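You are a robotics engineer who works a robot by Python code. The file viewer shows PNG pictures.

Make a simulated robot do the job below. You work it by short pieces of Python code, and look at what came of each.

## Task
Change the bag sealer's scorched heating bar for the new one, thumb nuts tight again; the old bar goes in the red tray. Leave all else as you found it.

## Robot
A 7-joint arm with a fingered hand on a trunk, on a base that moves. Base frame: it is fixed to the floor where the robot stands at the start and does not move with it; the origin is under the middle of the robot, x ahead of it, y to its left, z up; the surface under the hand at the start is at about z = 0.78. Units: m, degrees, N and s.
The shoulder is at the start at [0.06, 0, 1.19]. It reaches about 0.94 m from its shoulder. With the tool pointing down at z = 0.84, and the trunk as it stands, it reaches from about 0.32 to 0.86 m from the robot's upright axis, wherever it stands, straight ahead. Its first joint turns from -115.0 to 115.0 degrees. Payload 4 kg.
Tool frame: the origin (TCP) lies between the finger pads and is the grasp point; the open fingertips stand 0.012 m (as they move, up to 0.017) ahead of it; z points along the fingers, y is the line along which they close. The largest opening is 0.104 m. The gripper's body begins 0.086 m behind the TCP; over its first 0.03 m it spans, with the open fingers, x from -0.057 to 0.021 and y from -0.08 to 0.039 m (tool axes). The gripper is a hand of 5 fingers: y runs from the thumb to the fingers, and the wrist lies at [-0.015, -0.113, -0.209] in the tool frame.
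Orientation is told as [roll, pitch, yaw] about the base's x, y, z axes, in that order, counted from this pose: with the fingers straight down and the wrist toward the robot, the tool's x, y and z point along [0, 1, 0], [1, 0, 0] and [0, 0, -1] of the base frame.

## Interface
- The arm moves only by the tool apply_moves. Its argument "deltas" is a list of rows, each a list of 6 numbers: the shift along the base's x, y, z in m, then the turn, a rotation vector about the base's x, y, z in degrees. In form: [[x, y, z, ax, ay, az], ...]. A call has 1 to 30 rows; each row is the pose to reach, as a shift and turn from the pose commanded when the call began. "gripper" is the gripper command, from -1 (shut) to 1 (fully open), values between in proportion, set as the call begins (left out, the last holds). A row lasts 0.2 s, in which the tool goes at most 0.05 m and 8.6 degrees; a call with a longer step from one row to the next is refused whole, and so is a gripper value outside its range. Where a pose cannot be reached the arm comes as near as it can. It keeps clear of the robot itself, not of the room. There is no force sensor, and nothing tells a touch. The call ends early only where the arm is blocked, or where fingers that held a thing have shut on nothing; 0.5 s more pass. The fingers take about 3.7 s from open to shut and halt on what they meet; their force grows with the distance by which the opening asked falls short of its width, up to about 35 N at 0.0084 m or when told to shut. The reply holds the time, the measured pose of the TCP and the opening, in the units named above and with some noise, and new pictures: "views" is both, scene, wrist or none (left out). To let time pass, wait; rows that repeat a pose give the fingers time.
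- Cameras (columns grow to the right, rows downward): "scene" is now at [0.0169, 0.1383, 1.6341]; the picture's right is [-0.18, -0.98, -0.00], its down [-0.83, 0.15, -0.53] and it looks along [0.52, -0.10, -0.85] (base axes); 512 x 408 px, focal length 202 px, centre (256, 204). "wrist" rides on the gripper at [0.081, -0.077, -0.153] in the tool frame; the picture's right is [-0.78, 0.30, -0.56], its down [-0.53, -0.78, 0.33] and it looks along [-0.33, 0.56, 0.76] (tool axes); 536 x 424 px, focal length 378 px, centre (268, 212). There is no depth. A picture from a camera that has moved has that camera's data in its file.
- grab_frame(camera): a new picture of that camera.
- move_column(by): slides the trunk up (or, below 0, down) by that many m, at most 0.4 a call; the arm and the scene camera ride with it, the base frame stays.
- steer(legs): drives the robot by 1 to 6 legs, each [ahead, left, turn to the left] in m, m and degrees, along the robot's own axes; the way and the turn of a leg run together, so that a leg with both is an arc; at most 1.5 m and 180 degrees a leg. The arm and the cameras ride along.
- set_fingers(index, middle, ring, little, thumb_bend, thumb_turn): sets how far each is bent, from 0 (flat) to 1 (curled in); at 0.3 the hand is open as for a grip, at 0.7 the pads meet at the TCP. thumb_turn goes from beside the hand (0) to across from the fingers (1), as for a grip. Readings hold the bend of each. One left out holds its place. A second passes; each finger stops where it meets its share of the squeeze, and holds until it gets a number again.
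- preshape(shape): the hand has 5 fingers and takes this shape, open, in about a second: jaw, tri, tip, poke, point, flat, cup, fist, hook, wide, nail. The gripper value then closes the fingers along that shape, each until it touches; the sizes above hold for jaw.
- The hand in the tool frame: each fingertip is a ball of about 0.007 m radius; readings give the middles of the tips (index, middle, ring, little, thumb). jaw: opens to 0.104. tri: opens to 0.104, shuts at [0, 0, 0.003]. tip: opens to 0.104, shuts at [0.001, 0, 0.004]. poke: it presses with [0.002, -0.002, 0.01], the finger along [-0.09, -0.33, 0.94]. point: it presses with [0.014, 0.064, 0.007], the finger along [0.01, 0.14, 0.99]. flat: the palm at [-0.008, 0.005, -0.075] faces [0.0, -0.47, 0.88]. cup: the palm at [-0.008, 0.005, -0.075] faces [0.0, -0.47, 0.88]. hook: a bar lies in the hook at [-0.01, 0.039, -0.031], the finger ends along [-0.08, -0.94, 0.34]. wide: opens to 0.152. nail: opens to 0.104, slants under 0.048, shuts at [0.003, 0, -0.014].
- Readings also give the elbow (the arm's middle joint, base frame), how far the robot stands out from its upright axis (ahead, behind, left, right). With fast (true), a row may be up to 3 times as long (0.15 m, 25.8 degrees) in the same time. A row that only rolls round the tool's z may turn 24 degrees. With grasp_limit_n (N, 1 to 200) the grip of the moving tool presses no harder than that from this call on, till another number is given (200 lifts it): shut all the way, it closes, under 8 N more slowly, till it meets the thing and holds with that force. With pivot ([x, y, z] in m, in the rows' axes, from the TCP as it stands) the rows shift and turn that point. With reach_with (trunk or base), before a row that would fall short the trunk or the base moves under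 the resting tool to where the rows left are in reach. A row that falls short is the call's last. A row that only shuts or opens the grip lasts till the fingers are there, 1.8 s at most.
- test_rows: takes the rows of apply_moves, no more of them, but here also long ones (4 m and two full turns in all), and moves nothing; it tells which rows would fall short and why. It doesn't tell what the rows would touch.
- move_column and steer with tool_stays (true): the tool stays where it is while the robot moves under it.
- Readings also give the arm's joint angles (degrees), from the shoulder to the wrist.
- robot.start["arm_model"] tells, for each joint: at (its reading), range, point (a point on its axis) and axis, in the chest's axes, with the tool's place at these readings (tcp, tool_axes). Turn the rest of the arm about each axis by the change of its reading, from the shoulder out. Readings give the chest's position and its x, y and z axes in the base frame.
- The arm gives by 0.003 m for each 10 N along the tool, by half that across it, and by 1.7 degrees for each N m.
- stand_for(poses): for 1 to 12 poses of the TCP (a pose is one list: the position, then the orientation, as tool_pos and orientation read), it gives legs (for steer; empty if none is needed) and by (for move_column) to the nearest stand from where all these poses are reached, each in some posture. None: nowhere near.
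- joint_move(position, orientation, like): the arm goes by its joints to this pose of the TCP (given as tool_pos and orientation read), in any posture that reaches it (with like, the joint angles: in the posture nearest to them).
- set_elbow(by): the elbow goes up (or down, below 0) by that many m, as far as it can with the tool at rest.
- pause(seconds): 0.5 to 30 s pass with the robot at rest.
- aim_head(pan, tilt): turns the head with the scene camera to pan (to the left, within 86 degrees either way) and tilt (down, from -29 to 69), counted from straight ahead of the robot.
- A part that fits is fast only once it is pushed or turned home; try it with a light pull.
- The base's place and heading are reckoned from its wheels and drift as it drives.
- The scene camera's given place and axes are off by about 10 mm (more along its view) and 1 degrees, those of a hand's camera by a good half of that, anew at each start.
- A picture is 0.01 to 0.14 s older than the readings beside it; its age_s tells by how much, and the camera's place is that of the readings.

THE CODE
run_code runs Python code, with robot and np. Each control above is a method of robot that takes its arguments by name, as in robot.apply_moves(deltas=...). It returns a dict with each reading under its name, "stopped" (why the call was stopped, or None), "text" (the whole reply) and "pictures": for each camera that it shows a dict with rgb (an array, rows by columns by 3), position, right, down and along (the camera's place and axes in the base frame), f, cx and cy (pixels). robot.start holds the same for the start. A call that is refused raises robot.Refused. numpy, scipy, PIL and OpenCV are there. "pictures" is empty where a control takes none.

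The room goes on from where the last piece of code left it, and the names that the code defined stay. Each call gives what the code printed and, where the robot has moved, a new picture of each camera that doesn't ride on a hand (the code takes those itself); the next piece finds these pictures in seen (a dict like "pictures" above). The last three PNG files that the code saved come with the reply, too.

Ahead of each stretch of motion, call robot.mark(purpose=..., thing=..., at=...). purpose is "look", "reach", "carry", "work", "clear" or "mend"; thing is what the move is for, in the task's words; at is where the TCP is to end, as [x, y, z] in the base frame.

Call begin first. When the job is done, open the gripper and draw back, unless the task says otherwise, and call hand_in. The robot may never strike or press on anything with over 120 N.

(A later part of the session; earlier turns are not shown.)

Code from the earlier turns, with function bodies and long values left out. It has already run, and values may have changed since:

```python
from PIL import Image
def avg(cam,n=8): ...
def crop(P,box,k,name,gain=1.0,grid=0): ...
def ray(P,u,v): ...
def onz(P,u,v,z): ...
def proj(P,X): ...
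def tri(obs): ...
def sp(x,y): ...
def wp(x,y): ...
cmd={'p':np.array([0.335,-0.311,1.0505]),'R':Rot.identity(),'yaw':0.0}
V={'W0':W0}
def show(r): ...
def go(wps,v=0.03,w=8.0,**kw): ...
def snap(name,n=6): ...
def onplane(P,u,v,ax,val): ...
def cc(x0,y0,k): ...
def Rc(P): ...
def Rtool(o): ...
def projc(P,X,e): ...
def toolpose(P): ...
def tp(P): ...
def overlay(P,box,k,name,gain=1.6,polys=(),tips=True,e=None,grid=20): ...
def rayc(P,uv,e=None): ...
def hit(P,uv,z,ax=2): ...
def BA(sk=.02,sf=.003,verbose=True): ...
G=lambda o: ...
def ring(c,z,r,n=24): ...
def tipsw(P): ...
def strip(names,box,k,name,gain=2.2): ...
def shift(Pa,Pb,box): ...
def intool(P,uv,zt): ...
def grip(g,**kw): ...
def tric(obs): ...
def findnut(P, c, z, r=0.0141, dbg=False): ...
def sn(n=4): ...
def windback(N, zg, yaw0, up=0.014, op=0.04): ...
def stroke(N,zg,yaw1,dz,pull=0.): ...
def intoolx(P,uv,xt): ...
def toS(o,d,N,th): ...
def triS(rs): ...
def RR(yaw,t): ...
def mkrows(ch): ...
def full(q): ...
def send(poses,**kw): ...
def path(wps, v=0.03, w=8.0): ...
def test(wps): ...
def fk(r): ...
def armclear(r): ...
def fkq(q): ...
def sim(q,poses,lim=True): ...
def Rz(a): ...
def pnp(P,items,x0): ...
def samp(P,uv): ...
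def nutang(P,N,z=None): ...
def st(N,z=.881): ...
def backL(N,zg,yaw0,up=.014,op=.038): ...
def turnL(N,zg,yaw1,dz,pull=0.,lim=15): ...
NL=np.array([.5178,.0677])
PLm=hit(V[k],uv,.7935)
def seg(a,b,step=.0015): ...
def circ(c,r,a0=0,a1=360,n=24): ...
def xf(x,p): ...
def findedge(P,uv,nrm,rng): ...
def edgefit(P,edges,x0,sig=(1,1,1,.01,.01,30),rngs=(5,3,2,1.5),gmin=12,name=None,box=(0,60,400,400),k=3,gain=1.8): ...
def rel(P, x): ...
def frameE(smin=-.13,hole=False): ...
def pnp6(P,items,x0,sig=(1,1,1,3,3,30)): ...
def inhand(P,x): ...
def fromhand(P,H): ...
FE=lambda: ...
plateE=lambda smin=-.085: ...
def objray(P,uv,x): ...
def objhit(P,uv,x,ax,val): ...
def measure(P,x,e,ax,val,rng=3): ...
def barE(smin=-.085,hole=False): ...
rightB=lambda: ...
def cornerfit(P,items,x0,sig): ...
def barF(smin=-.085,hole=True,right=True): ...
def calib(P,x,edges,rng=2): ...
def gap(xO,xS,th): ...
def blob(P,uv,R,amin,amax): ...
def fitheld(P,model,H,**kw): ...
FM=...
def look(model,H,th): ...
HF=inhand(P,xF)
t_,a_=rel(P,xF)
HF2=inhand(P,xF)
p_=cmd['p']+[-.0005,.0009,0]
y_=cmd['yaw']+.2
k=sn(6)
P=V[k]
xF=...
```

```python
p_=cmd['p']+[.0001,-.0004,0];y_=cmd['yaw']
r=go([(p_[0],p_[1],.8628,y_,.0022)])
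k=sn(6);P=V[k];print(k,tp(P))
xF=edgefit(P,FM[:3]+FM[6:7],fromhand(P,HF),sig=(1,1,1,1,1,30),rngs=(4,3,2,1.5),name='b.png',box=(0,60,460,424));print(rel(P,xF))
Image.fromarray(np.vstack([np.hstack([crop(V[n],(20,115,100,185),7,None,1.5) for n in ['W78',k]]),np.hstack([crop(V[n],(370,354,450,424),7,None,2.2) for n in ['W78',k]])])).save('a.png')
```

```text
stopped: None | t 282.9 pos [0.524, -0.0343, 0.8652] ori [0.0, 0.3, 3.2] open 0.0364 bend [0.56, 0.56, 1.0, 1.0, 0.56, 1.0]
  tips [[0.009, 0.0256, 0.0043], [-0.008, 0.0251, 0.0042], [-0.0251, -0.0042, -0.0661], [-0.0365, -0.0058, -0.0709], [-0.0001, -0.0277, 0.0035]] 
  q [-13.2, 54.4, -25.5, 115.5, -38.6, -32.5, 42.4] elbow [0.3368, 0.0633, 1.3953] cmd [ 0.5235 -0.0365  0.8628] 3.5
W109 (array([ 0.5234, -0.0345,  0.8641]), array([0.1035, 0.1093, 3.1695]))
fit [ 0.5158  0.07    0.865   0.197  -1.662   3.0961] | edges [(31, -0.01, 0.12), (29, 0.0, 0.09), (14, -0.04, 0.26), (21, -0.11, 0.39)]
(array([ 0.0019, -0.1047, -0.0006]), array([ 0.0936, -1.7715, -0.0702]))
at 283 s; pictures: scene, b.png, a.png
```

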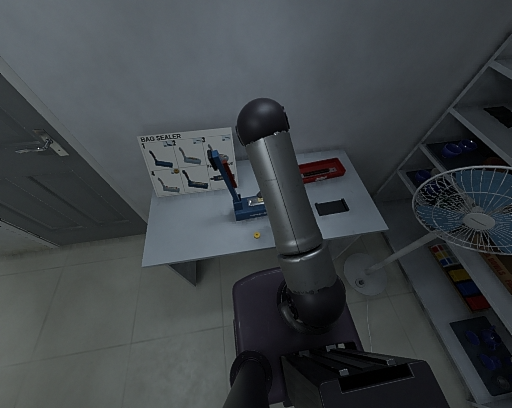

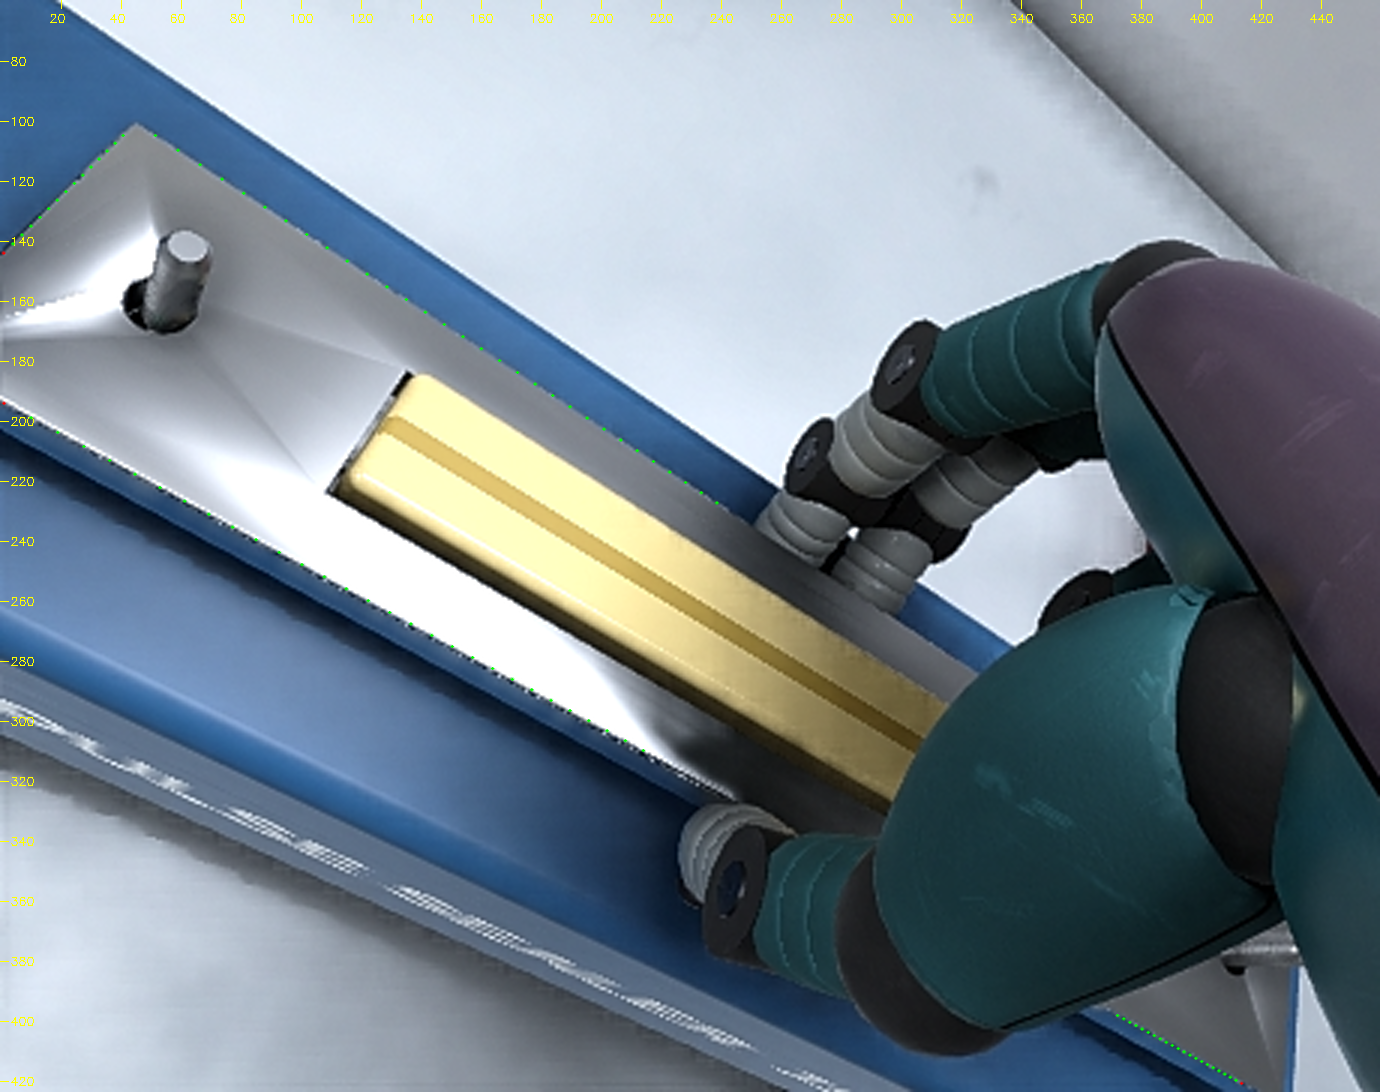

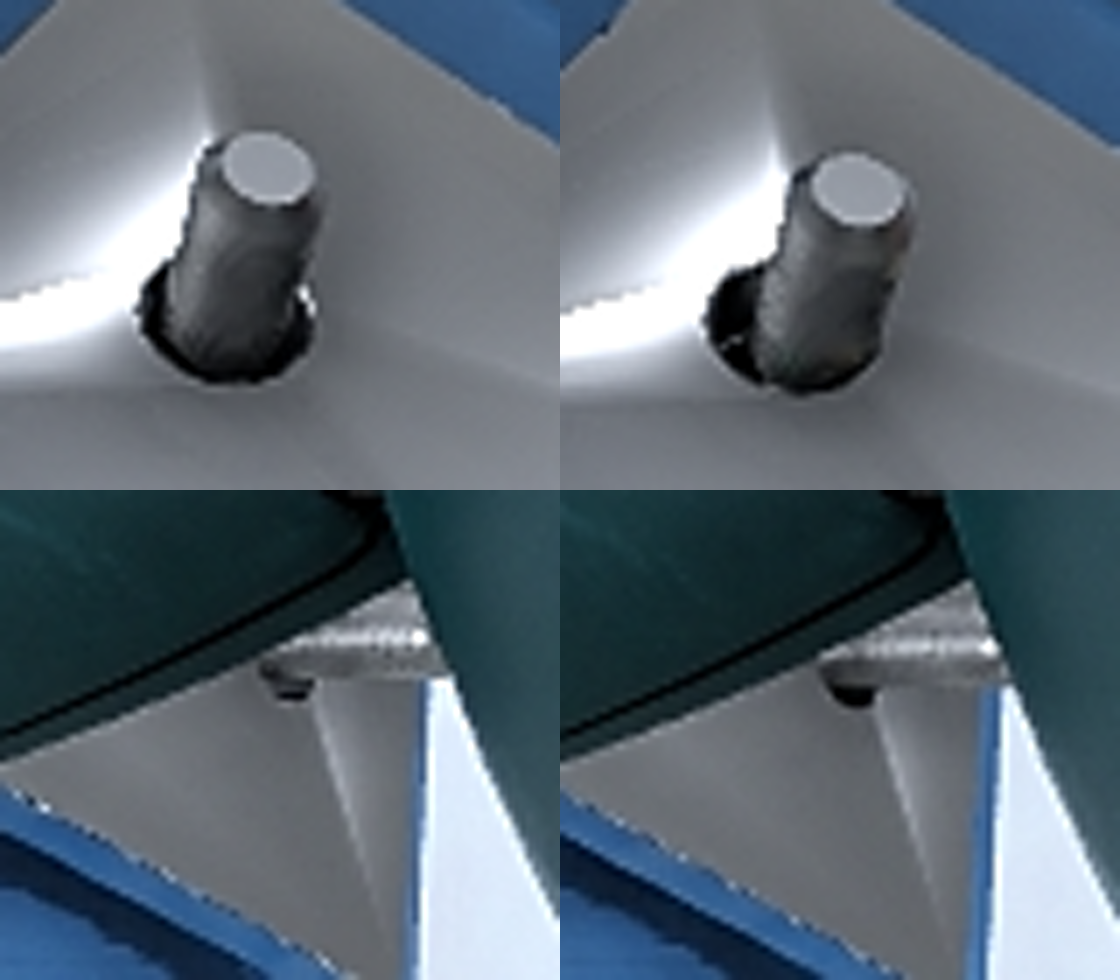

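```python
p_=cmd['p']+[.0003,-.0013,0]
r=send([(p_[0],p_[1],.8645,y_)]*2)
robot.mark(purpose='clear',thing='clamp frame',at=[p_[0],p_[1],0.90])
r=send([(p_[0],p_[1],.8652,y_)]*4+path([(p_[0],p_[1],.868,y_),(p_[0],p_[1],.897,y_,.012)]),gripper=G(.052));show(r)
k=sn(8);P=V[k];print(k,tp(P));kSeat=k
xF=edgefit(P,FM[:3],[.5165,.069,.865,0,0,3],rngs=(4,3,2,1.5),name='b.png',box=(0,60,460,424));print(rel(P,xF))
PL=PLm[:2].copy()
wp_=[(.49,-.02,.905,15),(.405,.05,.885,65),(*PL,.825,95)]
o=sim(r['joint angles'],path(wp_+[(*PL,.793,95),(.40,.055,.90,120),(.517,.068,.90,155)],w=8.5))
print(o[-1])
```

```text
stopped: None | t 286.7 pos [0.5238, -0.0363, 0.8967] ori [0.0, 0.3, 3.2] open 0.0519 bend [0.49, 0.5, 0.95, 0.96, 0.5, 1.0]
  tips [[0.0077, 0.0332, 0.0038], [-0.0076, 0.0326, 0.0041], [-0.025, -0.0068, -0.0553], [-0.0358, -0.0088, -0.0619], [-0.0001, -0.0343, 0.0027]] 
  q [-12.7, 48.5, -25.6, 117.2, -44.0, -29.2, 45.5] elbow [0.3184, 0.0593, 1.4239] cmd [ 0.5238 -0.0378  0.897 ] 3.5
W110 (array([ 0.5235, -0.037 ,  0.8957]), array([0.1111, 0.2179, 3.1913]))
fit [ 0.5159  0.0668  0.8668  0.0001 -0.0001  3.1386] | edges [(31, 0.0, 0.15), (29, -0.01, 0.07), (14, -0.09, 0.42)]
(array([ 0.0019, -0.1041,  0.0288]), array([-0.1108, -0.2181, -0.0522]))
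(155, array([ -19.,   67.,  -28.,   70., -140.,  -88.,    7.]), array([0.364, 0.107, 1.329]), 0.102)
at 287 s; pictures: scene, b.png
```

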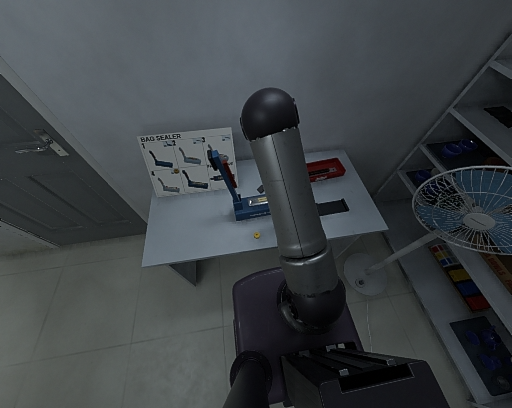

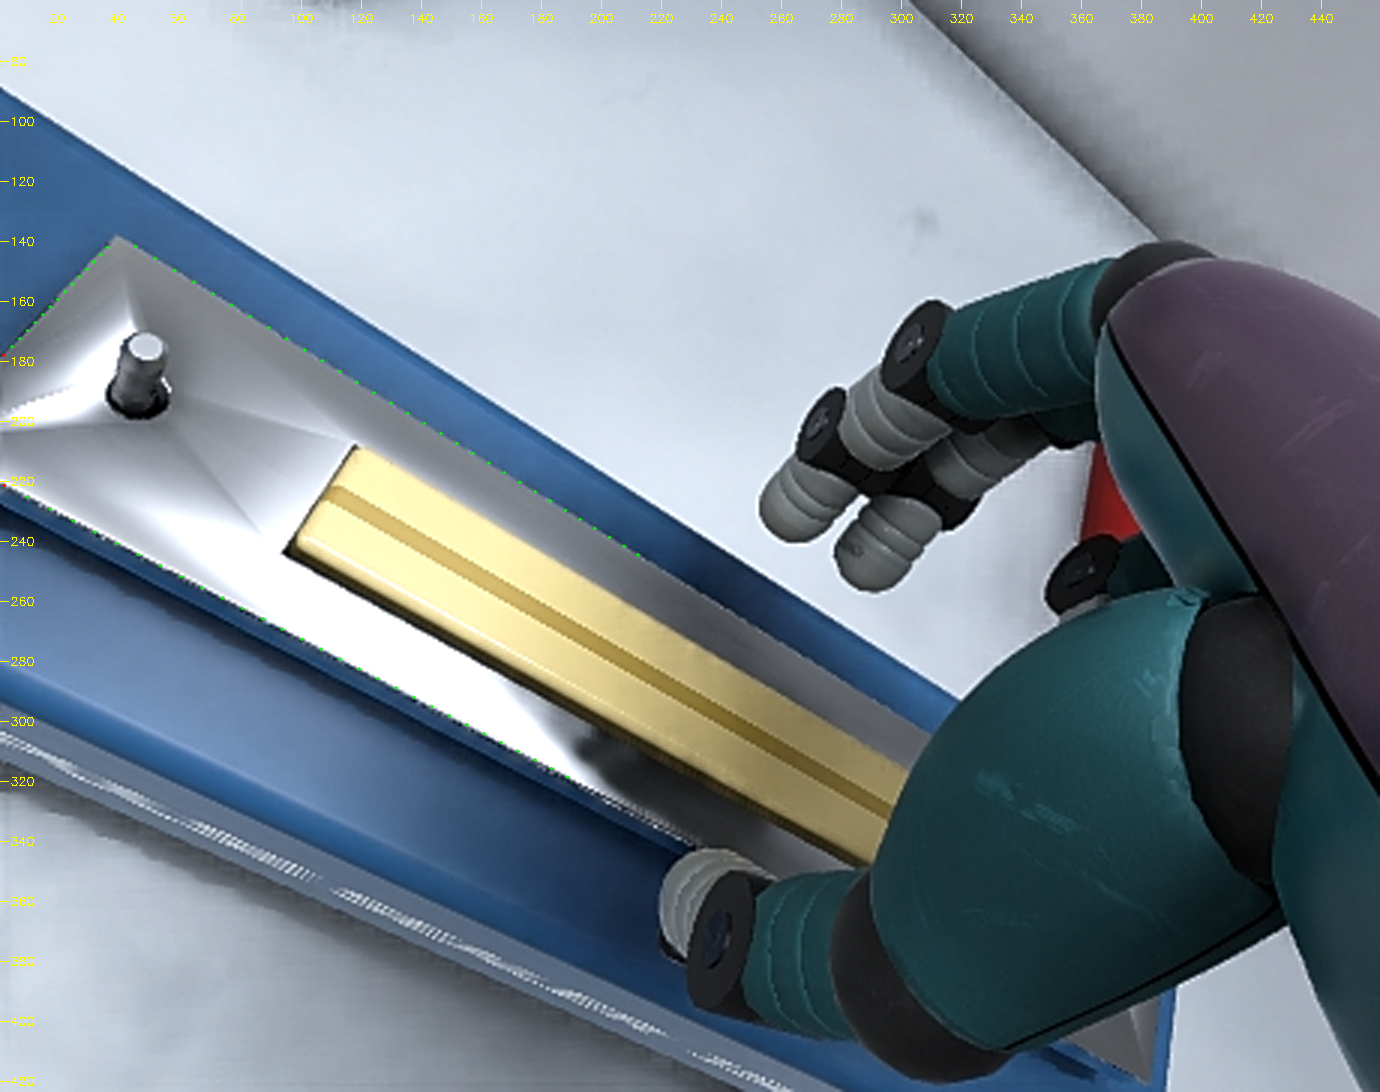

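```python
robot.mark(purpose='reach',thing='left thumb nut',at=[*PL,0.793])
wp_=[(.485,-.015,.903,20),(.405,.05,.885,55),(*PL,.812,80,.02)]
assert test(wp_+[(*PL,.793,80),(.40,.055,.90,110),(.517,.068,.90,155)])
r=go(wp_,w=8.5,gripper=G(.042))
k=sn(6);P=V[k];print(k,tp(P));uv=findnut(P,PL,.794,dbg=True);q=hit(P,uv,.7940);d=q-toolpose(P)[0];print(q,d,nutang(P,PL,.794))
overlay(P,(160,200,340,380),5,'a.png',2,[ring(q,.794,.0141)]);
```

```text
every row is in reach
stopped: None | t 289.4 pos [0.3824, 0.0646, 0.814] ori [-0.1, 0.2, 80.0] open 0.0405 bend [0.53, 0.54, 0.95, 0.96, 0.55, 1.0]
  tips [[0.0092, 0.0286, 0.0038], [-0.0079, 0.0283, 0.003], [-0.025, -0.0068, -0.0553], [-0.0363, -0.0089, -0.0607], [0.0, -0.0286, 0.0033]] 
  q [-11.6, 61.8, -21.4, 118.2, -82.9, -55.2, 6.1] elbow [0.3629, 0.0604, 1.3573] cmd [0.3829 0.065  0.812 ] 80.0
W111 (array([0.3822, 0.0647, 0.8147]), array([-0.1692,  0.2357, 80.0679]))
bore [249.8738 294.466 ] [245 289  11  12 103] 5.885419444848393
[0.3864 0.0651 0.794 ] [ 0.0042  0.0004 -0.0207] (np.float64(11.0), np.float64(0.0142))
at 289 s; pictures: scene, a.png
```

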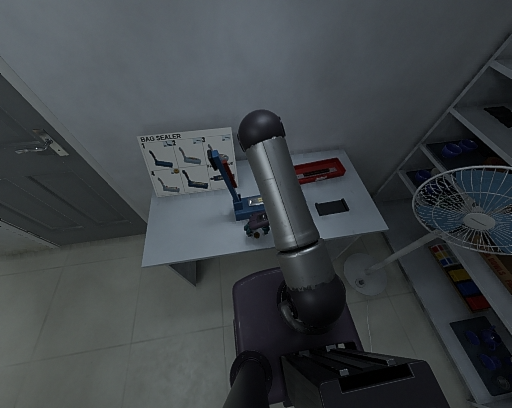

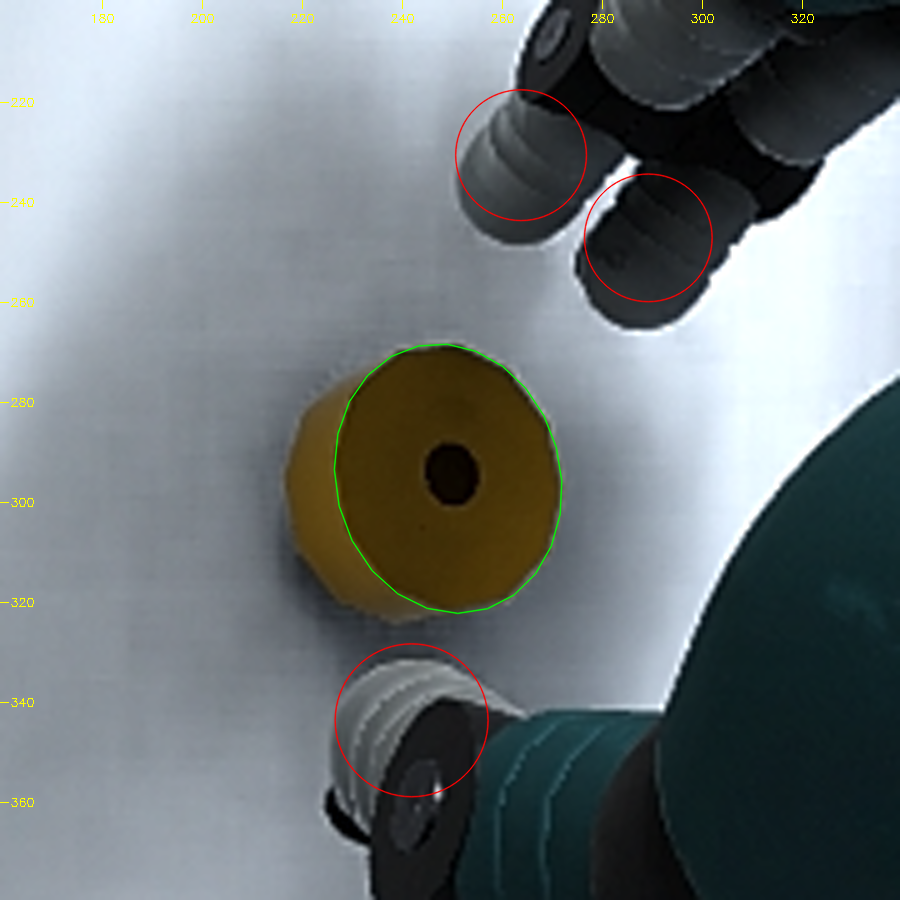

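```python
PL=np.array([.3861,.0654])
r=go([(*PL,.801,80,.006),(*PL,.7930,80,.004)])
k,t=st(PL,.794)
if np.linalg.norm(t[:2])<.003:
    r=grip(-1,grasp_limit_n=15)
k2,t=st(PL,.794);kN0=k2
strip([k,k2],(196,200,330,360),5,'c.png',3)
```

```text
stopped: None | t 290.6 pos [0.3872, 0.0669, 0.7929] ori [-0.1, 0.2, 80.0] open 0.0405 bend [0.53, 0.54, 0.95, 0.96, 0.55, 1.0]
  tips [[0.0092, 0.0286, 0.0038], [-0.0079, 0.0283, 0.003], [-0.025, -0.0068, -0.0553], [-0.0363, -0.0089, -0.0607], [0.0, -0.0286, 0.0033]] 
  q [-11.8, 65.7, -20.9, 115.5, -80.6, -55.4, 5.2] elbow [0.3728, 0.0661, 1.3371] cmd [0.3861 0.0654 0.793 ] 80.0
W112 yaw 80.0 tcp [0.3852 0.0666 0.7913] nut in tool [ 0.0015 -0.0022] ang 10.0 arm 0.184
stopped: None | t 292.5 pos [0.387, 0.0668, 0.7926] ori [-0.1, 0.2, 80.0] open 0.0184 bend [0.62, 0.65, 1.0, 1.0, 0.62, 1.0]
  tips [[0.0088, 0.017, 0.0037], [-0.0073, 0.0135, 0.0041], [-0.025, -0.0065, -0.0616], [-0.036, -0.0083, -0.0674], [-0.0004, -0.0163, 0.0025]] 
  q [-11.8, 65.7, -20.9, 115.5, -80.6, -55.5, 5.1] elbow [0.3728, 0.0661, 1.3371] cmd [0.3861 0.0654 0.793 ] 80.0
W113 yaw 80.0 tcp [0.385  0.0665 0.7911] nut in tool [ 0.0019 -0.0012] ang 9.0 arm 0.184
at 292 s; pictures: scene, c.png
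```

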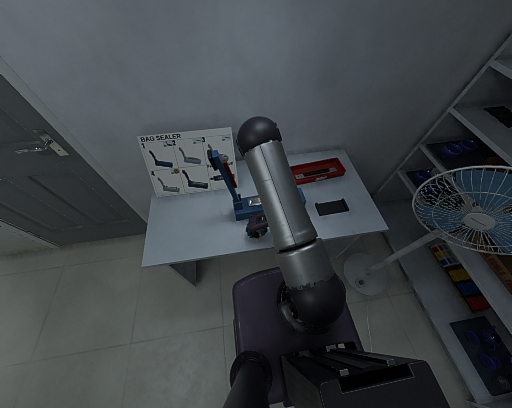

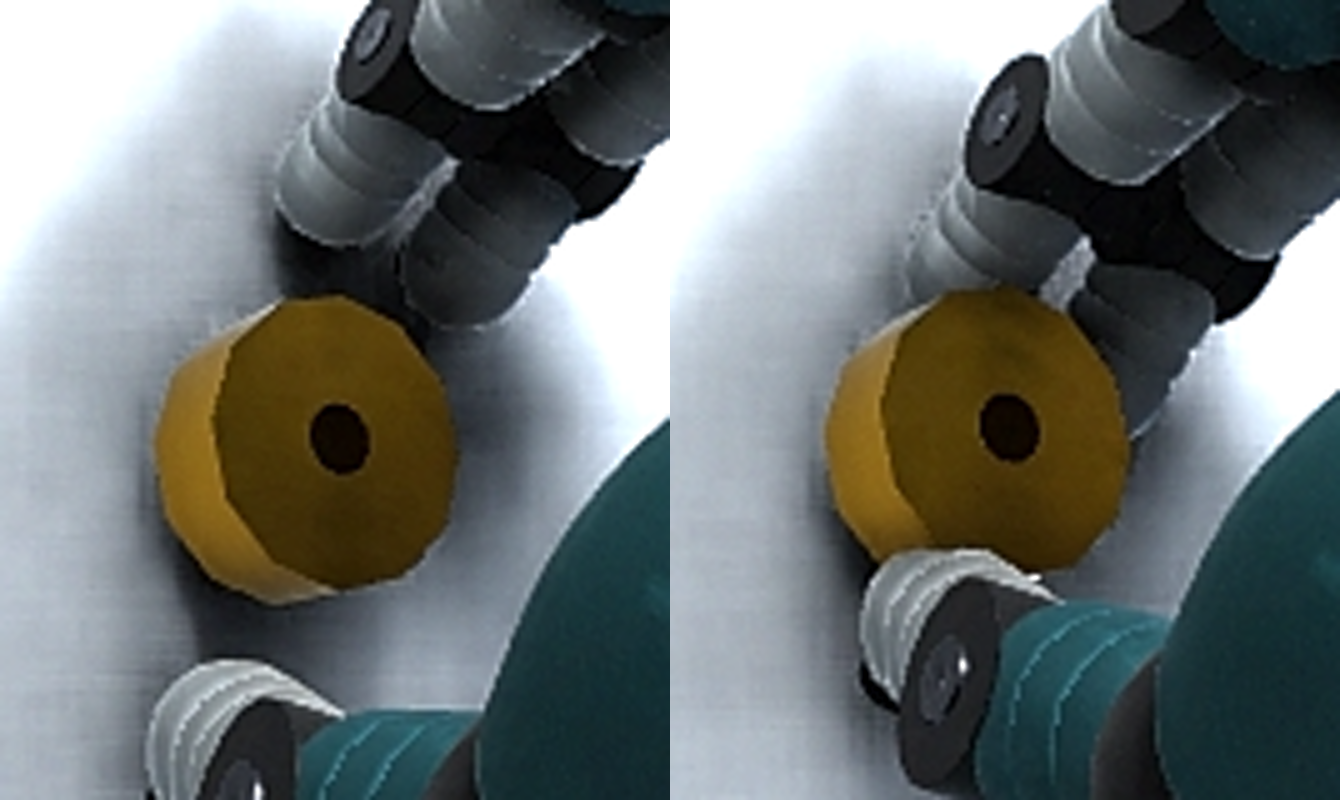

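```python
robot.mark(purpose='carry',thing='left thumb nut',at=[*NL,0.884])
r=go([(*PL,.806,80,.006),(PL[0]+.003,PL[1]-.003,.885,100,.022),(.43,.052,.914,120),(.50,.055,.916,145,.025),(.5175,.0670,.911,154,.01)],w=8.5)
k=sn(8);P=V[k];print(k,tp(P),armclear(r));uv=findnut(P,NL,.912,dbg=True);print(intool(P,uv,-.002))
crop(P,(140,210,320,370),7,'a.png',1.7,20);
```

```text
stopped: None | t 296.2 pos [0.5173, 0.067, 0.91] ori [0.2, -0.1, 153.8] open 0.0184 bend [0.62, 0.65, 1.0, 1.0, 0.62, 1.0]
  tips [[0.008, 0.0169, 0.004], [-0.0073, 0.0135, 0.0041], [-0.0243, -0.0039, -0.064], [-0.0367, -0.0052, -0.0705], [-0.0004, -0.0163, 0.0025]] 
  q [-19.5, 65.2, -28.8, 71.2, -140.2, -88.4, 8.1] elbow [0.3588, 0.1048, 1.338] cmd [0.5175 0.067  0.911 ] 154.0
W114 (array([0.5161, 0.0669, 0.9097]), array([  0.3145,  -0.0918, 153.8547])) 0.107
bore [263.7677 285.9394] [259 280  11  13  99] 5.973504624604492
[ 0.0016 -0.0015 -0.002 ]
at 296 s; pictures: scene, a.png
```

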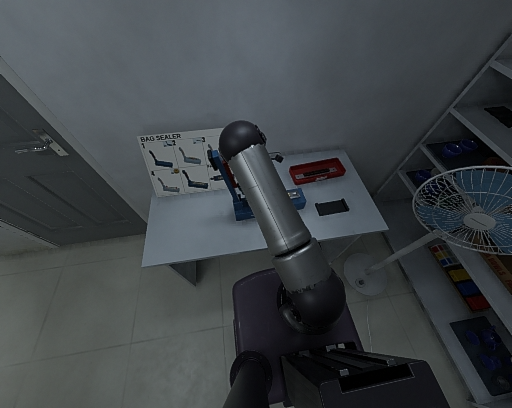

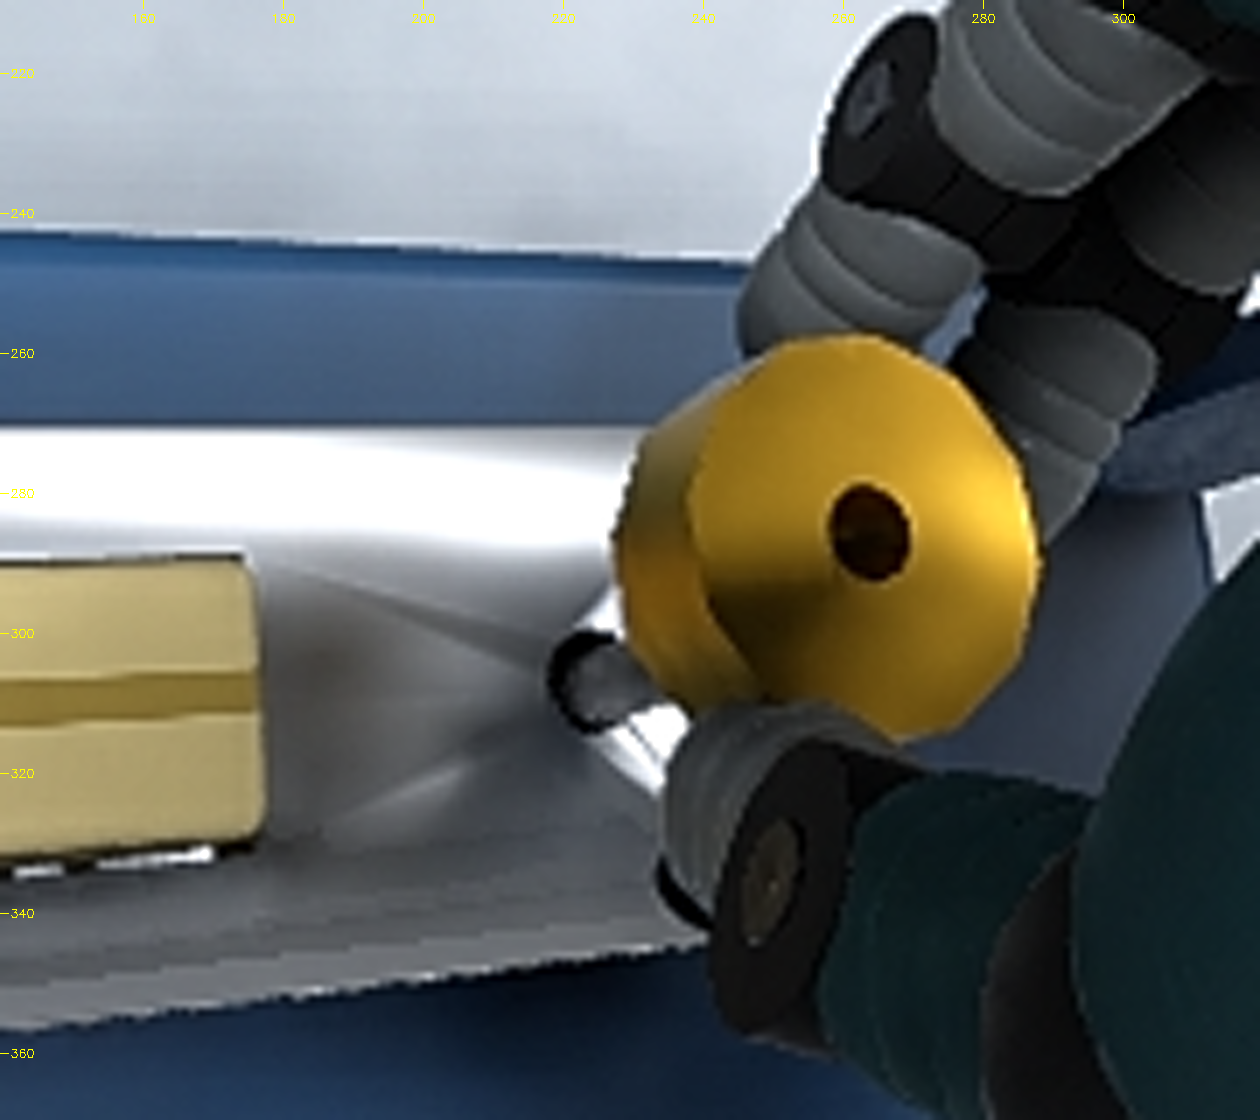

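```python
def nutfit(P,N,z,R=.0141,hN=.0145,name=None,tilt=.01):
    uv=findnut(P,N,z);c=hit(P,uv,z);ph,Rm=nutang(P,N,z);o,d=rayc(P,uv);c=o+(c-o)*R/Rm
    x0=np.r_[c,0,0,ph];az=np.degrees(np.arctan2(*(P['position']-c)[[1,0]]));ed=[]
    for i in range(12):
        a,b=np.radians([30*i,30*i+30]);A=R*np.array([np.cos(a),np.sin(a),0]);B=R*np.array([np.cos(b),np.sin(b),0]);A,B=A+.15*(B-A),B+.15*(A-B)
        ra=(ph+30*i+15-az+180)%360-180
        if -70<ra<12: ed.append(seg(A-[0,0,hN],B-[0,0,hN],.001))
        if not 12<ra<105: ed.append(seg(A,B,.001))
    ed.append(circ((0,0,0),.0032,n=16))
    return edgefit(P,ed,x0,sig=(1,1,1,tilt,tilt,5),rngs=(2,1.5,1.2),gmin=6,name=name,box=(196,230,310,340),k=8,gain=2)
def topE(): return [seg((-.0207,-.012,0),(-.0207,-.1,0),.003),seg((.0208,-.012,-.0085),(.0208,-.1,-.0085),.003),seg((-.0399,-.01,-.0155),(-.0399,-.1,-.0155),.003),seg((.0402,0,-.0815),(.0402,-.1,-.0815),.003)]
import io,contextlib
def quiet(f,*a,**k):
    with contextlib.redirect_stdout(io.StringIO()): return f(*a,**k)
for kk,z in [('W48',.882),('W54',.883),('W66',.8845),('W69',.885)]:
    Q=V[kk];xn=quiet(nutfit,Q,NL,z);xf_=edgefit(Q,topE()+[seg((-.008,-.029,0),(.008,-.029,0),.001)][:0],[xn[0],xn[1],.8655,0,0,3],sig=(1,.0001,1,.01,.01,1),rngs=(4,3,2,1.5),gmin=6);print(kk,xn,'nut less frame',Rz(3).T@(xn[:3]-xf_[:3]))
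xn=nutfit(P,NL,.912,name='a.png');xn2=nutfit(P,NL,.912,tilt=5)
cS=cc(140,210,7);b=hit(P,cS(602,680),.8655)
xf_=edgefit(P,topE()+[circ((0,0,0),.0039,170,400,14)],[*b,0,0,3],sig=(1,1,1,.01,.01,1),rngs=(3,2,1.5),gmin=6,name='b.png',box=(0,180,340,424));print(b,'nut less frame',xn[:3]-xf_[:3],'stud in hole',objhit(P,cS(602,680),xf_,2,0))
```

```text
fit [0.5208 0.0695 0.8675 0.0009 0.0004 2.401 ] | edges [(3, 1.43, 0.17), (29, 0.04, 0.59), (30, -0.17, 0.44)]
W48 [ 0.5202  0.0695  0.8823  0.0002 -0.0001 24.8953] nut less frame [-0.0006  0.      0.0147]
fit [0.5207 0.0685 0.8675 0.0006 0.2395 2.8055] | edges [(2, 1.84, 0.01), (29, 1.11, 0.7), (30, -0.13, 0.24), (25, -0.51, 0.22)]
W54 [ 0.5201  0.0685  0.8827  0.     -0.     10.4475] nut less frame [-0.0006  0.      0.0152]
fit [0.5213 0.0679 0.8696 0.0003 0.0003 2.8465] | edges [(5, 1.45, 0.07), (26, 0.05, 0.76), (30, -0.06, 0.22), (27, 0.09, 0.29)]
W66 [ 0.5202  0.0679  0.8842 -0.0001 -0.0001 13.1682] nut less frame [-0.001   0.0001  0.0147]
fit [0.5196 0.068  0.8667 0.0005 0.1445 2.9024] | edges [(4, 1.78, 0.16), (25, 1.27, 0.71), (30, -0.22, 0.22), (26, -0.43, 0.18)]
W69 [0.5194 0.068  0.8844 0.0001 0.0001 4.1236] nut less frame [-0.0002  0.      0.0177]
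fit [ 0.5171  0.0636  0.9135 -0.0001 -0.0001 23.0796] | edges [(5, 0.04, 0.03), (5, -0.16, 0.05), (5, -0.09, 0.09), (5, 0.09, 0.1), (5, 0.17, 0.03), (5, 0.14, 0.09), (1, -0.03, 0.0), (4, -0.2, 0.31), (1, -0.91, 0.0), (5, 0.05, 0.23), (2, -0.13, 0.03), (5, 0.18, 0.19), (16, -0.06, 0.13)]
fit [ 0.5166  0.0647  0.912   0.336  -2.2691 22.8896] | edges [(5, 0.03, 0.05), (5, 0.1, 0.12), (5, 0.09, 0.07), (5, -0.12, 0.16), (5, -0.13, 0.05), (5, -0.13, 0.1), (4, 0.36, 0.26), (5, -0.43, 0.44), (5, 0.16, 0.15), (2, -0.12, 1.05), (5, 0.07, 0.23), (16, -0.07, 0.15)]
fit [0.5202 0.0663 0.8681 0.0003 0.0014 2.6607] | edges [(18, 0.92, 0.45), (28, -0.08, 0.33), (30, -0.26, 0.3), (13, -0.11, 0.33)]
[0.5195 0.0686 0.8655] nut less frame [-0.0031 -0.0027  0.0455] stud in hole [-0.0002  0.001   0.    ]
at 296 s; pictures: a.png, b.png
```

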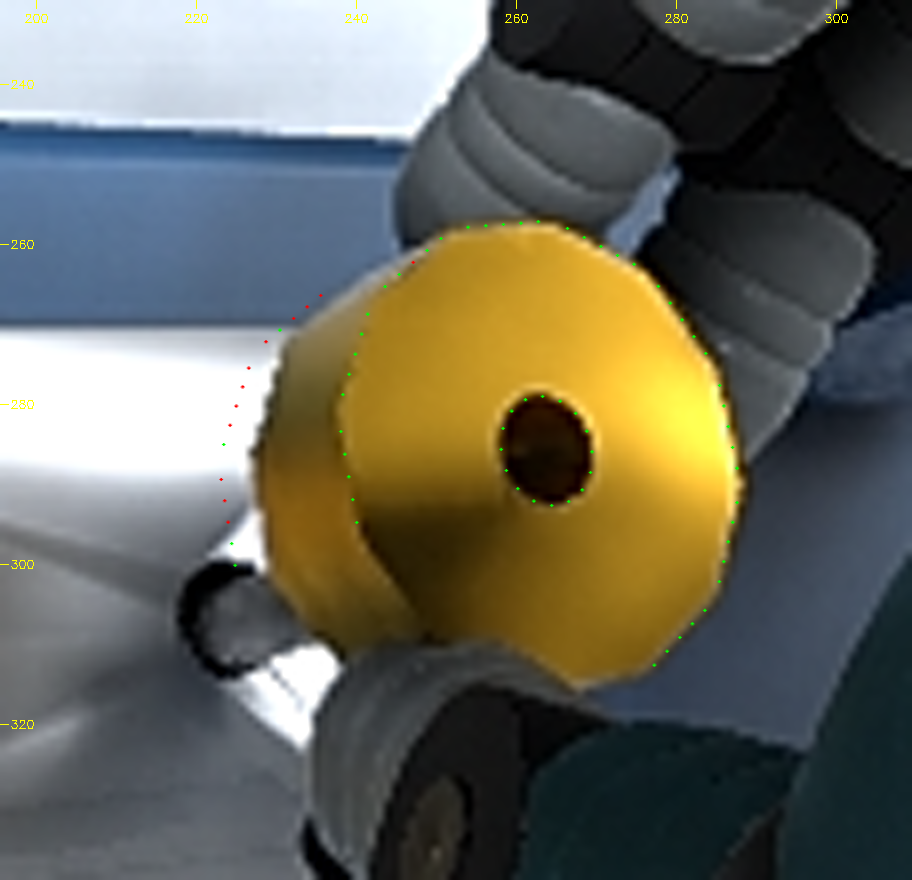

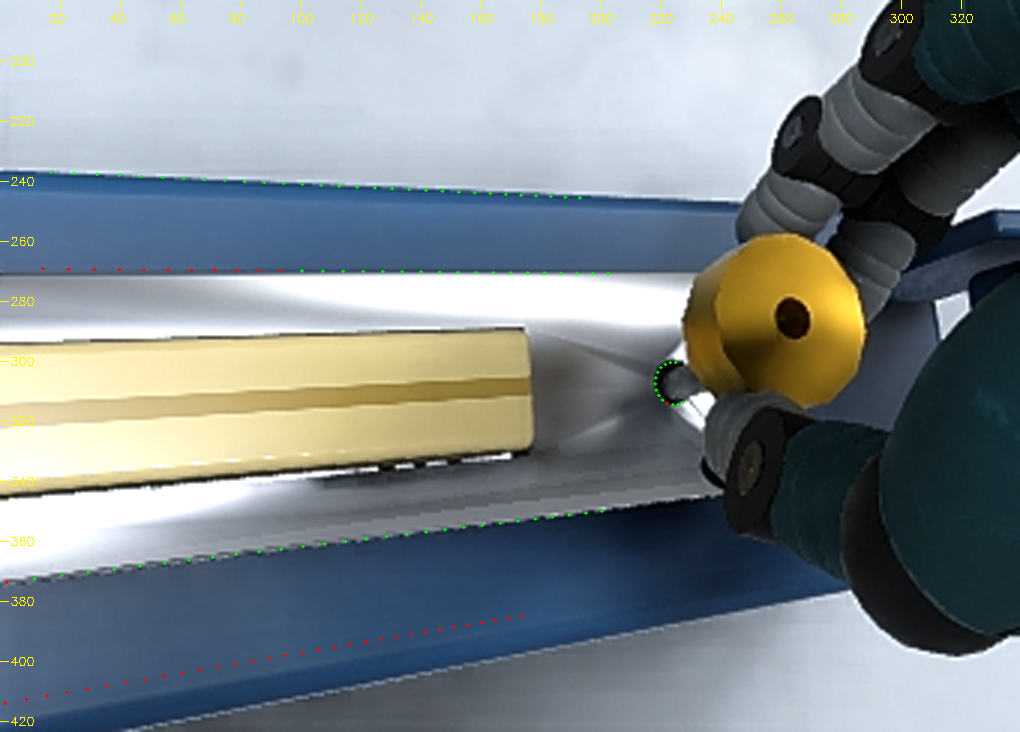

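```python
def topE(): return [seg((-.0399,-.01,-.0155),(-.0399,-.1,-.0155),.003),seg((.0402,0,-.0175),(.0402,-.07,-.0175),.003)]
for kk,z,rise in [('W48',.882,.7),('W51',.882,1.2),('W54',.883,1.7),('W60',.8835,2.6),('W66',.8845,3.6),('W69',.885,4.0)]:
    Q=V[kk];xn=quiet(nutfit,Q,NL,z,hN=.011);xf_=quiet(edgefit,Q,topE(),[xn[0],xn[1],.8655,0,0,3],sig=(1,.0001,1,.01,.01,1),rngs=(5,3,2,1.5),gmin=6);print(kk,xn[:3],xf_[[2,5]],'nut less frame',Rz(3).T@(xn[:3]-xf_[:3])-[0,0,rise/1e3],'nut-tcp',round(xn[2]-toolpose(Q)[0][2],4))
xn=nutfit(P,NL,.912,hN=.011,name='a.png');xn2=nutfit(P,NL,.912,hN=.011,tilt=5)
xf_=edgefit(P,topE(),[*b,0,0,3],sig=(1,.0001,1,.01,.01,1),rngs=(4,3,2,1.5),gmin=6)
b=hit(P,cS(603,680),xf_[2]);print('stud foot',b,'nut',xn[:3],xn[:3]-b)
xt=quiet(nutfit,V[kN0],PL,.794,hN=.011);print(xt,xt[2]-toolpose(V[kN0])[0][2],xn[2]-toolpose(P)[0][2])
```

```text
W48 [0.5204 0.0693 0.8826] [0.8642 2.8989] nut less frame [ 0.0016 -0.0001  0.0177] nut-tcp 0.0014
W51 [0.5208 0.0688 0.8821] [0.8634 2.891 ] nut less frame [ 0.0014 -0.0001  0.0174] nut-tcp 0.0022
W54 [0.5202 0.0683 0.883 ] [0.864  3.0417] nut less frame [ 0.0014 -0.0001  0.0173] nut-tcp 0.0018
W60 [0.5203 0.0676 0.8824] [0.8628 3.1261] nut less frame [ 0.0016 -0.0001  0.017 ] nut-tcp 0.0007
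W66 [0.5202 0.068  0.8841] [0.8723 3.1121] nut less frame [-0.0018  0.0001  0.0082] nut-tcp 0.0012
W69 [0.5195 0.0678 0.8847] [0.8635 3.0493] nut less frame [ 0.0015 -0.0001  0.0172] nut-tcp 0.0024
fit [ 0.5169  0.0642  0.9127  0.0002 -0.0004 22.8451] | edges [(5, -0.02, 0.0), (5, -0.22, 0.09), (5, -0.1, 0.08), (5, 0.0, 0.08), (5, 0.1, 0.08), (5, 0.0, 0.1), (5, 0.4, 0.35), (4, -0.5, 0.36), (5, 0.39, 0.11), (5, -0.2, 0.2), (5, 0.08, 0.19), (5, -0.12, 0.28), (16, -0.01, 0.18)]
fit [ 0.5167  0.0644  0.9125  0.2036 -1.4919 22.5793] | edges [(5, -0.02, 0.05), (5, -0.03, 0.08), (5, 0.01, 0.06), (5, -0.08, 0.12), (5, 0.0, 0.08), (5, -0.03, 0.1), (5, -0.01, 0.51), (4, -0.4, 0.39), (5, 0.25, 0.12), (5, 0.08, 0.21), (5, 0.04, 0.21), (5, 0.09, 0.19), (16, -0.1, 0.12)]
fit [ 0.5186  0.0686  0.8649  0.     -0.      3.0295] | edges [(30, 0.0, 0.14), (11, -0.09, 0.16)]
stud foot [0.5194 0.0691 0.8649] nut [0.5169 0.0642 0.9127] [-0.0026 -0.0048  0.0478]
[ 0.3824  0.0652  0.7941 -0.0003 -0.0003 10.3135] 0.0030653012342282127 0.0030550044586135083
at 296 s; pictures: a.png
```

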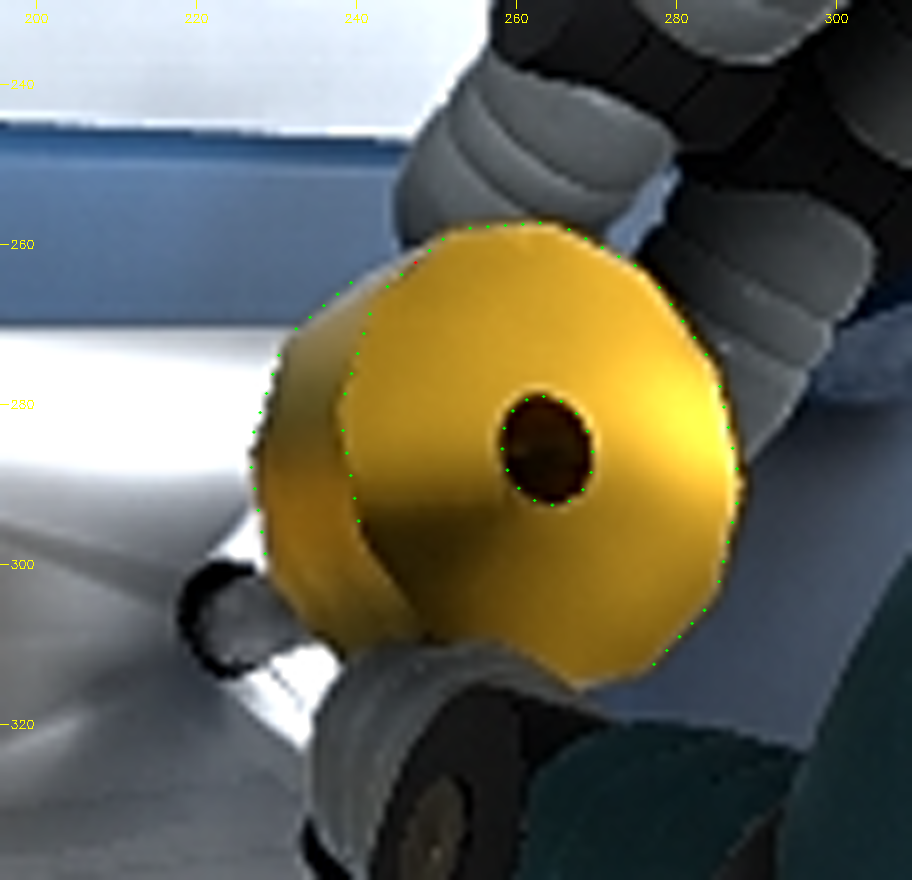

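```python
b=hit(P,cS(603,680),xf_[2]+.002);xb=np.r_[b,0,0,3.03]
TM=calib(P,xb,[seg((-.0402,-.01,-.0175),(-.0402,-.09,-.0175),.003),seg((.0385,0,-.0195),(.0385,-.05,-.0195),.002),seg((-.021,-.014,0),(-.021,-.09,0),.003),seg((-.0025,-.033,.006),(-.0025,-.09,.006),.003),seg((.0005,-.033,.006),(.0005,-.09,.006),.003),seg((-.007,-.030,.006),(.005,-.030,.006),.0007)],rng=4)
def overstud(TM,xb,z,name='a.png'):
    k=sn(8);P=V[k];N=toolpose(P)[0]
    xn=quiet(nutfit,P,N,N[2]+.003,hN=.011);xs=edgefit(P,TM,xb,sig=(1,1,1,.01,.01,1),rngs=(5,3,2,1.5),gmin=6,name=name,box=(60,200,340,424),k=4)
    d=xn[:3]-xs[:3];print(k,tp(P)[0],'nut top less stud foot (mm)',np.round(d*1e3,2),'nut-tcp',np.round((xn[:3]-N)*1e3,1),'ang',round(xn[5]%30,1),P['read']['opening']);return P,d
r=go([(.5202,.0705,.903,154,.005),(.5202,.0705,.8973,154,.003)])
P,d=overstud(TM,xb,.899)
```

```text
26 [-0.82 -0.82]; numpy/_core/fromnumeric.py:3860: RuntimeWarning: Mean of empty slice.
  return _methods._mean(a, axis=axis, dtype=dtype,
numpy/_core/_methods.py:144: RuntimeWarning: invalid value encountered in scalar divide
  ret = ret.dtype.type(ret / rcount)
0 [nan nan]; 25 [0.5  0.89]; 18 [1.02 0.97]; 14 [1.13 1.13]; 17 [-1.57 -1.23]; 
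stopped: None | t 297.3 pos [0.5204, 0.0726, 0.8983] ori [0.2, 0.0, 153.8] open 0.0184 bend [0.62, 0.65, 1.0, 1.0, 0.62, 1.0]
  tips [[0.008, 0.0169, 0.004], [-0.0073, 0.0135, 0.0041], [-0.0243, -0.0039, -0.064], [-0.0367, -0.0052, -0.0705], [-0.0004, -0.0163, 0.0025]] 
  q [-19.5, 66.9, -28.3, 69.9, -139.6, -87.8, 8.5] elbow [0.3676, 0.1043, 1.3299] cmd [0.5202 0.0705 0.8973] 154.0
fit [ 0.5198  0.0689  0.8655 -0.     -0.0004  2.949 ] | edges [(26, 0.05, 0.14), (25, -0.1, 0.17), (18, 0.0, 0.2), (18, 0.0, 0.17), (17, 0.1, 0.26)]
Traceback (most recent call last):
  File "code89", line 9, in <module>
    P,d=overstud(TM,xb,.899)
        ~~~~~~~~^^^^^^^^^^^^
  File "code89", line 6, in overstud
    xn=quiet(nutfit,P,N,N[2]+.003,hN=.011);xs=edgefit(P,TM,xb,sig=(1,1,1,.01,.01,1),rngs=(5,3,2,1.5),gmin=6,name=name,box=(60,200,340,424),k=4)
                                              ~~~~~~~^^^^^^^^^^^^^^^^^^^^^^^^^^^^^^^^^^^^^^^^^^^^^^^^^^^^^^^^^^^^^^^^^^^^^^^^^^^^^^^^^^^^^^^^^^
  File "code50", line 26, in edgefit
    for u_,o in zip(projc(P,xf(x,p),E),ok): cv2.circle(im,tuple(int(a) for a in np.round((u_+.5-box[:2])*k*16)),16,(0,255,0) if o else (255,0,0),-1,cv2.LINE_AA,4)
                                                          ~~~~~^^^^^^^^^^^^^^^^^^^^^^^^^^^^^^^^^^^^^^^^^^^^^^^^
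  File "code50", line 26, in <genexpr>
    for u_,o in zip(projc(P,xf(x,p),E),ok): cv2.circle(im,tuple(int(a) for a in np.round((u_+.5-box[:2])*k*16)),16,(0,255,0) if o else (255,0,0),-1,cv2.LINE_AA,4)
                                                                ~~~^^^
ValueError: cannot convert float NaN to integer
at 297 s; pictures: scene
```

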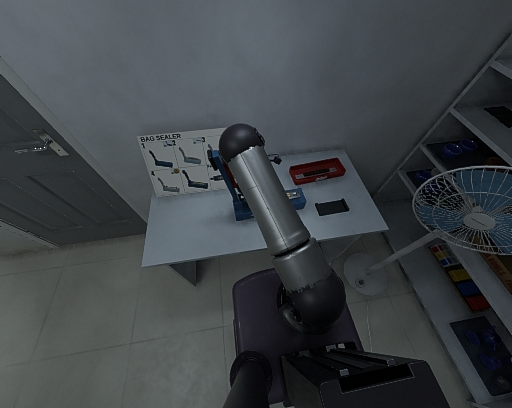

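```python
TM=calib(V['W114'],xb,[seg((-.0406,-.01,-.0175),(-.0406,-.09,-.0175),.003),seg((.0394,0,-.0195),(.0394,-.025,-.0195),.001),seg((-.0205,-.014,0),(-.0205,-.09,0),.003),seg((-.0015,-.033,.006),(-.0015,-.09,.006),.003),seg((.0016,-.033,.006),(.0016,-.09,.006),.003),seg((-.007,-.0314,.006),(.005,-.0314,.006),.0007)],rng=2.5)
TM=[e for e in TM if np.isfinite(e[0]).all()]
P,d=overstud(TM,xb,.899)
```

```text
26 [-0.42 -0.41]; 0 [nan nan]; 25 [0.01 0.39]; 18 [ 0.01 -0.03]; 18 [0.01 0.  ]; 17 [-0.14  0.15]; 
fit [ 0.5198  0.0689  0.8656 -0.     -0.0004  2.9606] | edges [(26, 0.0, 0.13), (25, -0.1, 0.17), (18, -0.0, 0.2), (18, 0.05, 0.16), (17, 0.1, 0.26)]
W116 [0.5192 0.0724 0.8961] nut top less stud foot (mm) [ 0.31  0.8  33.67] nut-tcp [ 0.9 -2.7  3.1] ang 23.3 0.0184
at 297 s; pictures: a.png
```

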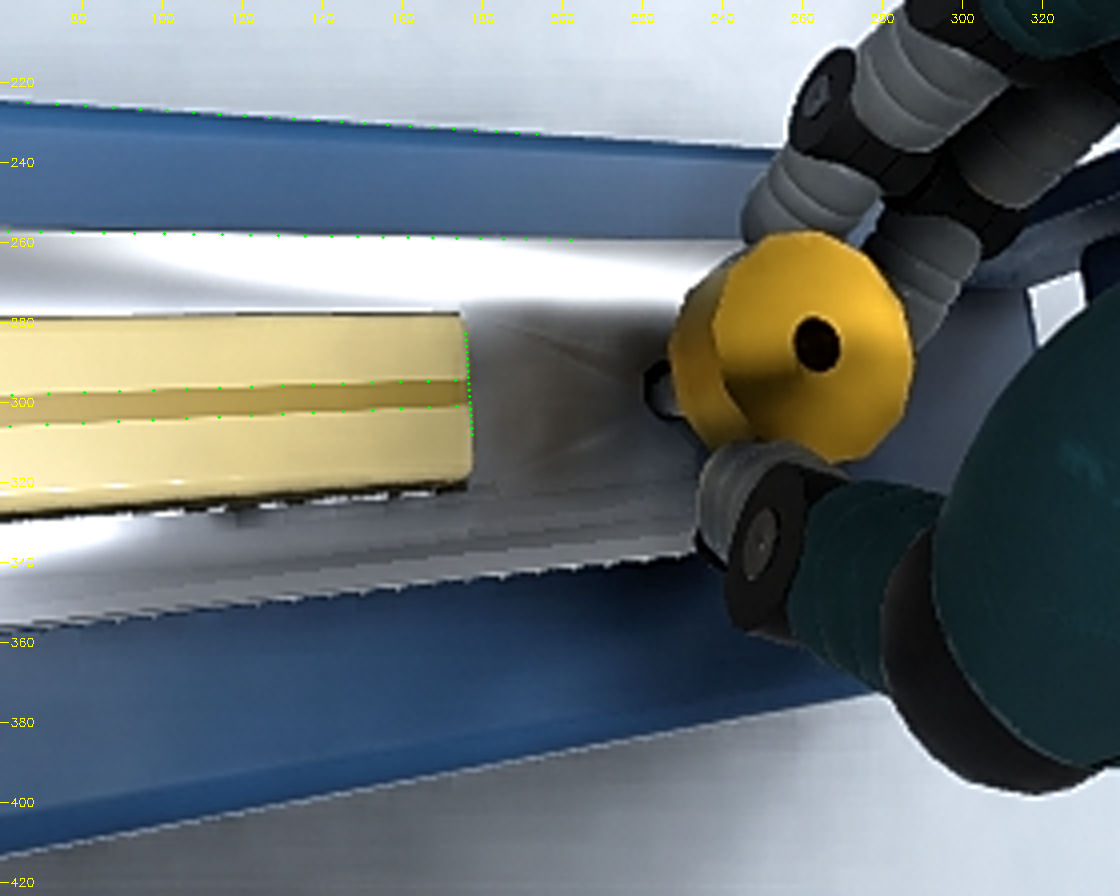

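```python
r=go([(.5199,.0698,.8950,154),(.5199,.0698,.8905,154,.0015)])
P,d=overstud(TM,xb,.892)
```

```text
stopped: None | t 298.4 pos [0.5193, 0.0717, 0.8907] ori [0.2, -0.1, 153.8] open 0.0184 bend [0.62, 0.65, 1.0, 1.0, 0.62, 1.0]
  tips [[0.008, 0.0169, 0.004], [-0.0073, 0.0135, 0.0041], [-0.0243, -0.0039, -0.064], [-0.0367, -0.0052, -0.0705], [-0.0004, -0.0163, 0.0025]] 
  q [-19.3, 67.6, -28.2, 69.7, -139.4, -87.3, 8.2] elbow [0.3617, 0.1061, 1.3255] cmd [0.5199 0.0698 0.8905] 154.0
fit [ 0.5193  0.0672  0.8667 -0.     -0.0004  3.0441] | edges [(26, 0.1, 0.14), (25, -0.1, 0.19), (18, 0.01, 0.19), (18, 0.01, 0.19), (17, 0.01, 0.26)]
W117 [0.5185 0.0699 0.891 ] nut top less stud foot (mm) [ 0.04 -0.15 27.59] nut-tcp [ 0.9 -2.8  3.3] ang 23.7 0.0184
at 298 s; pictures: scene, a.png
```

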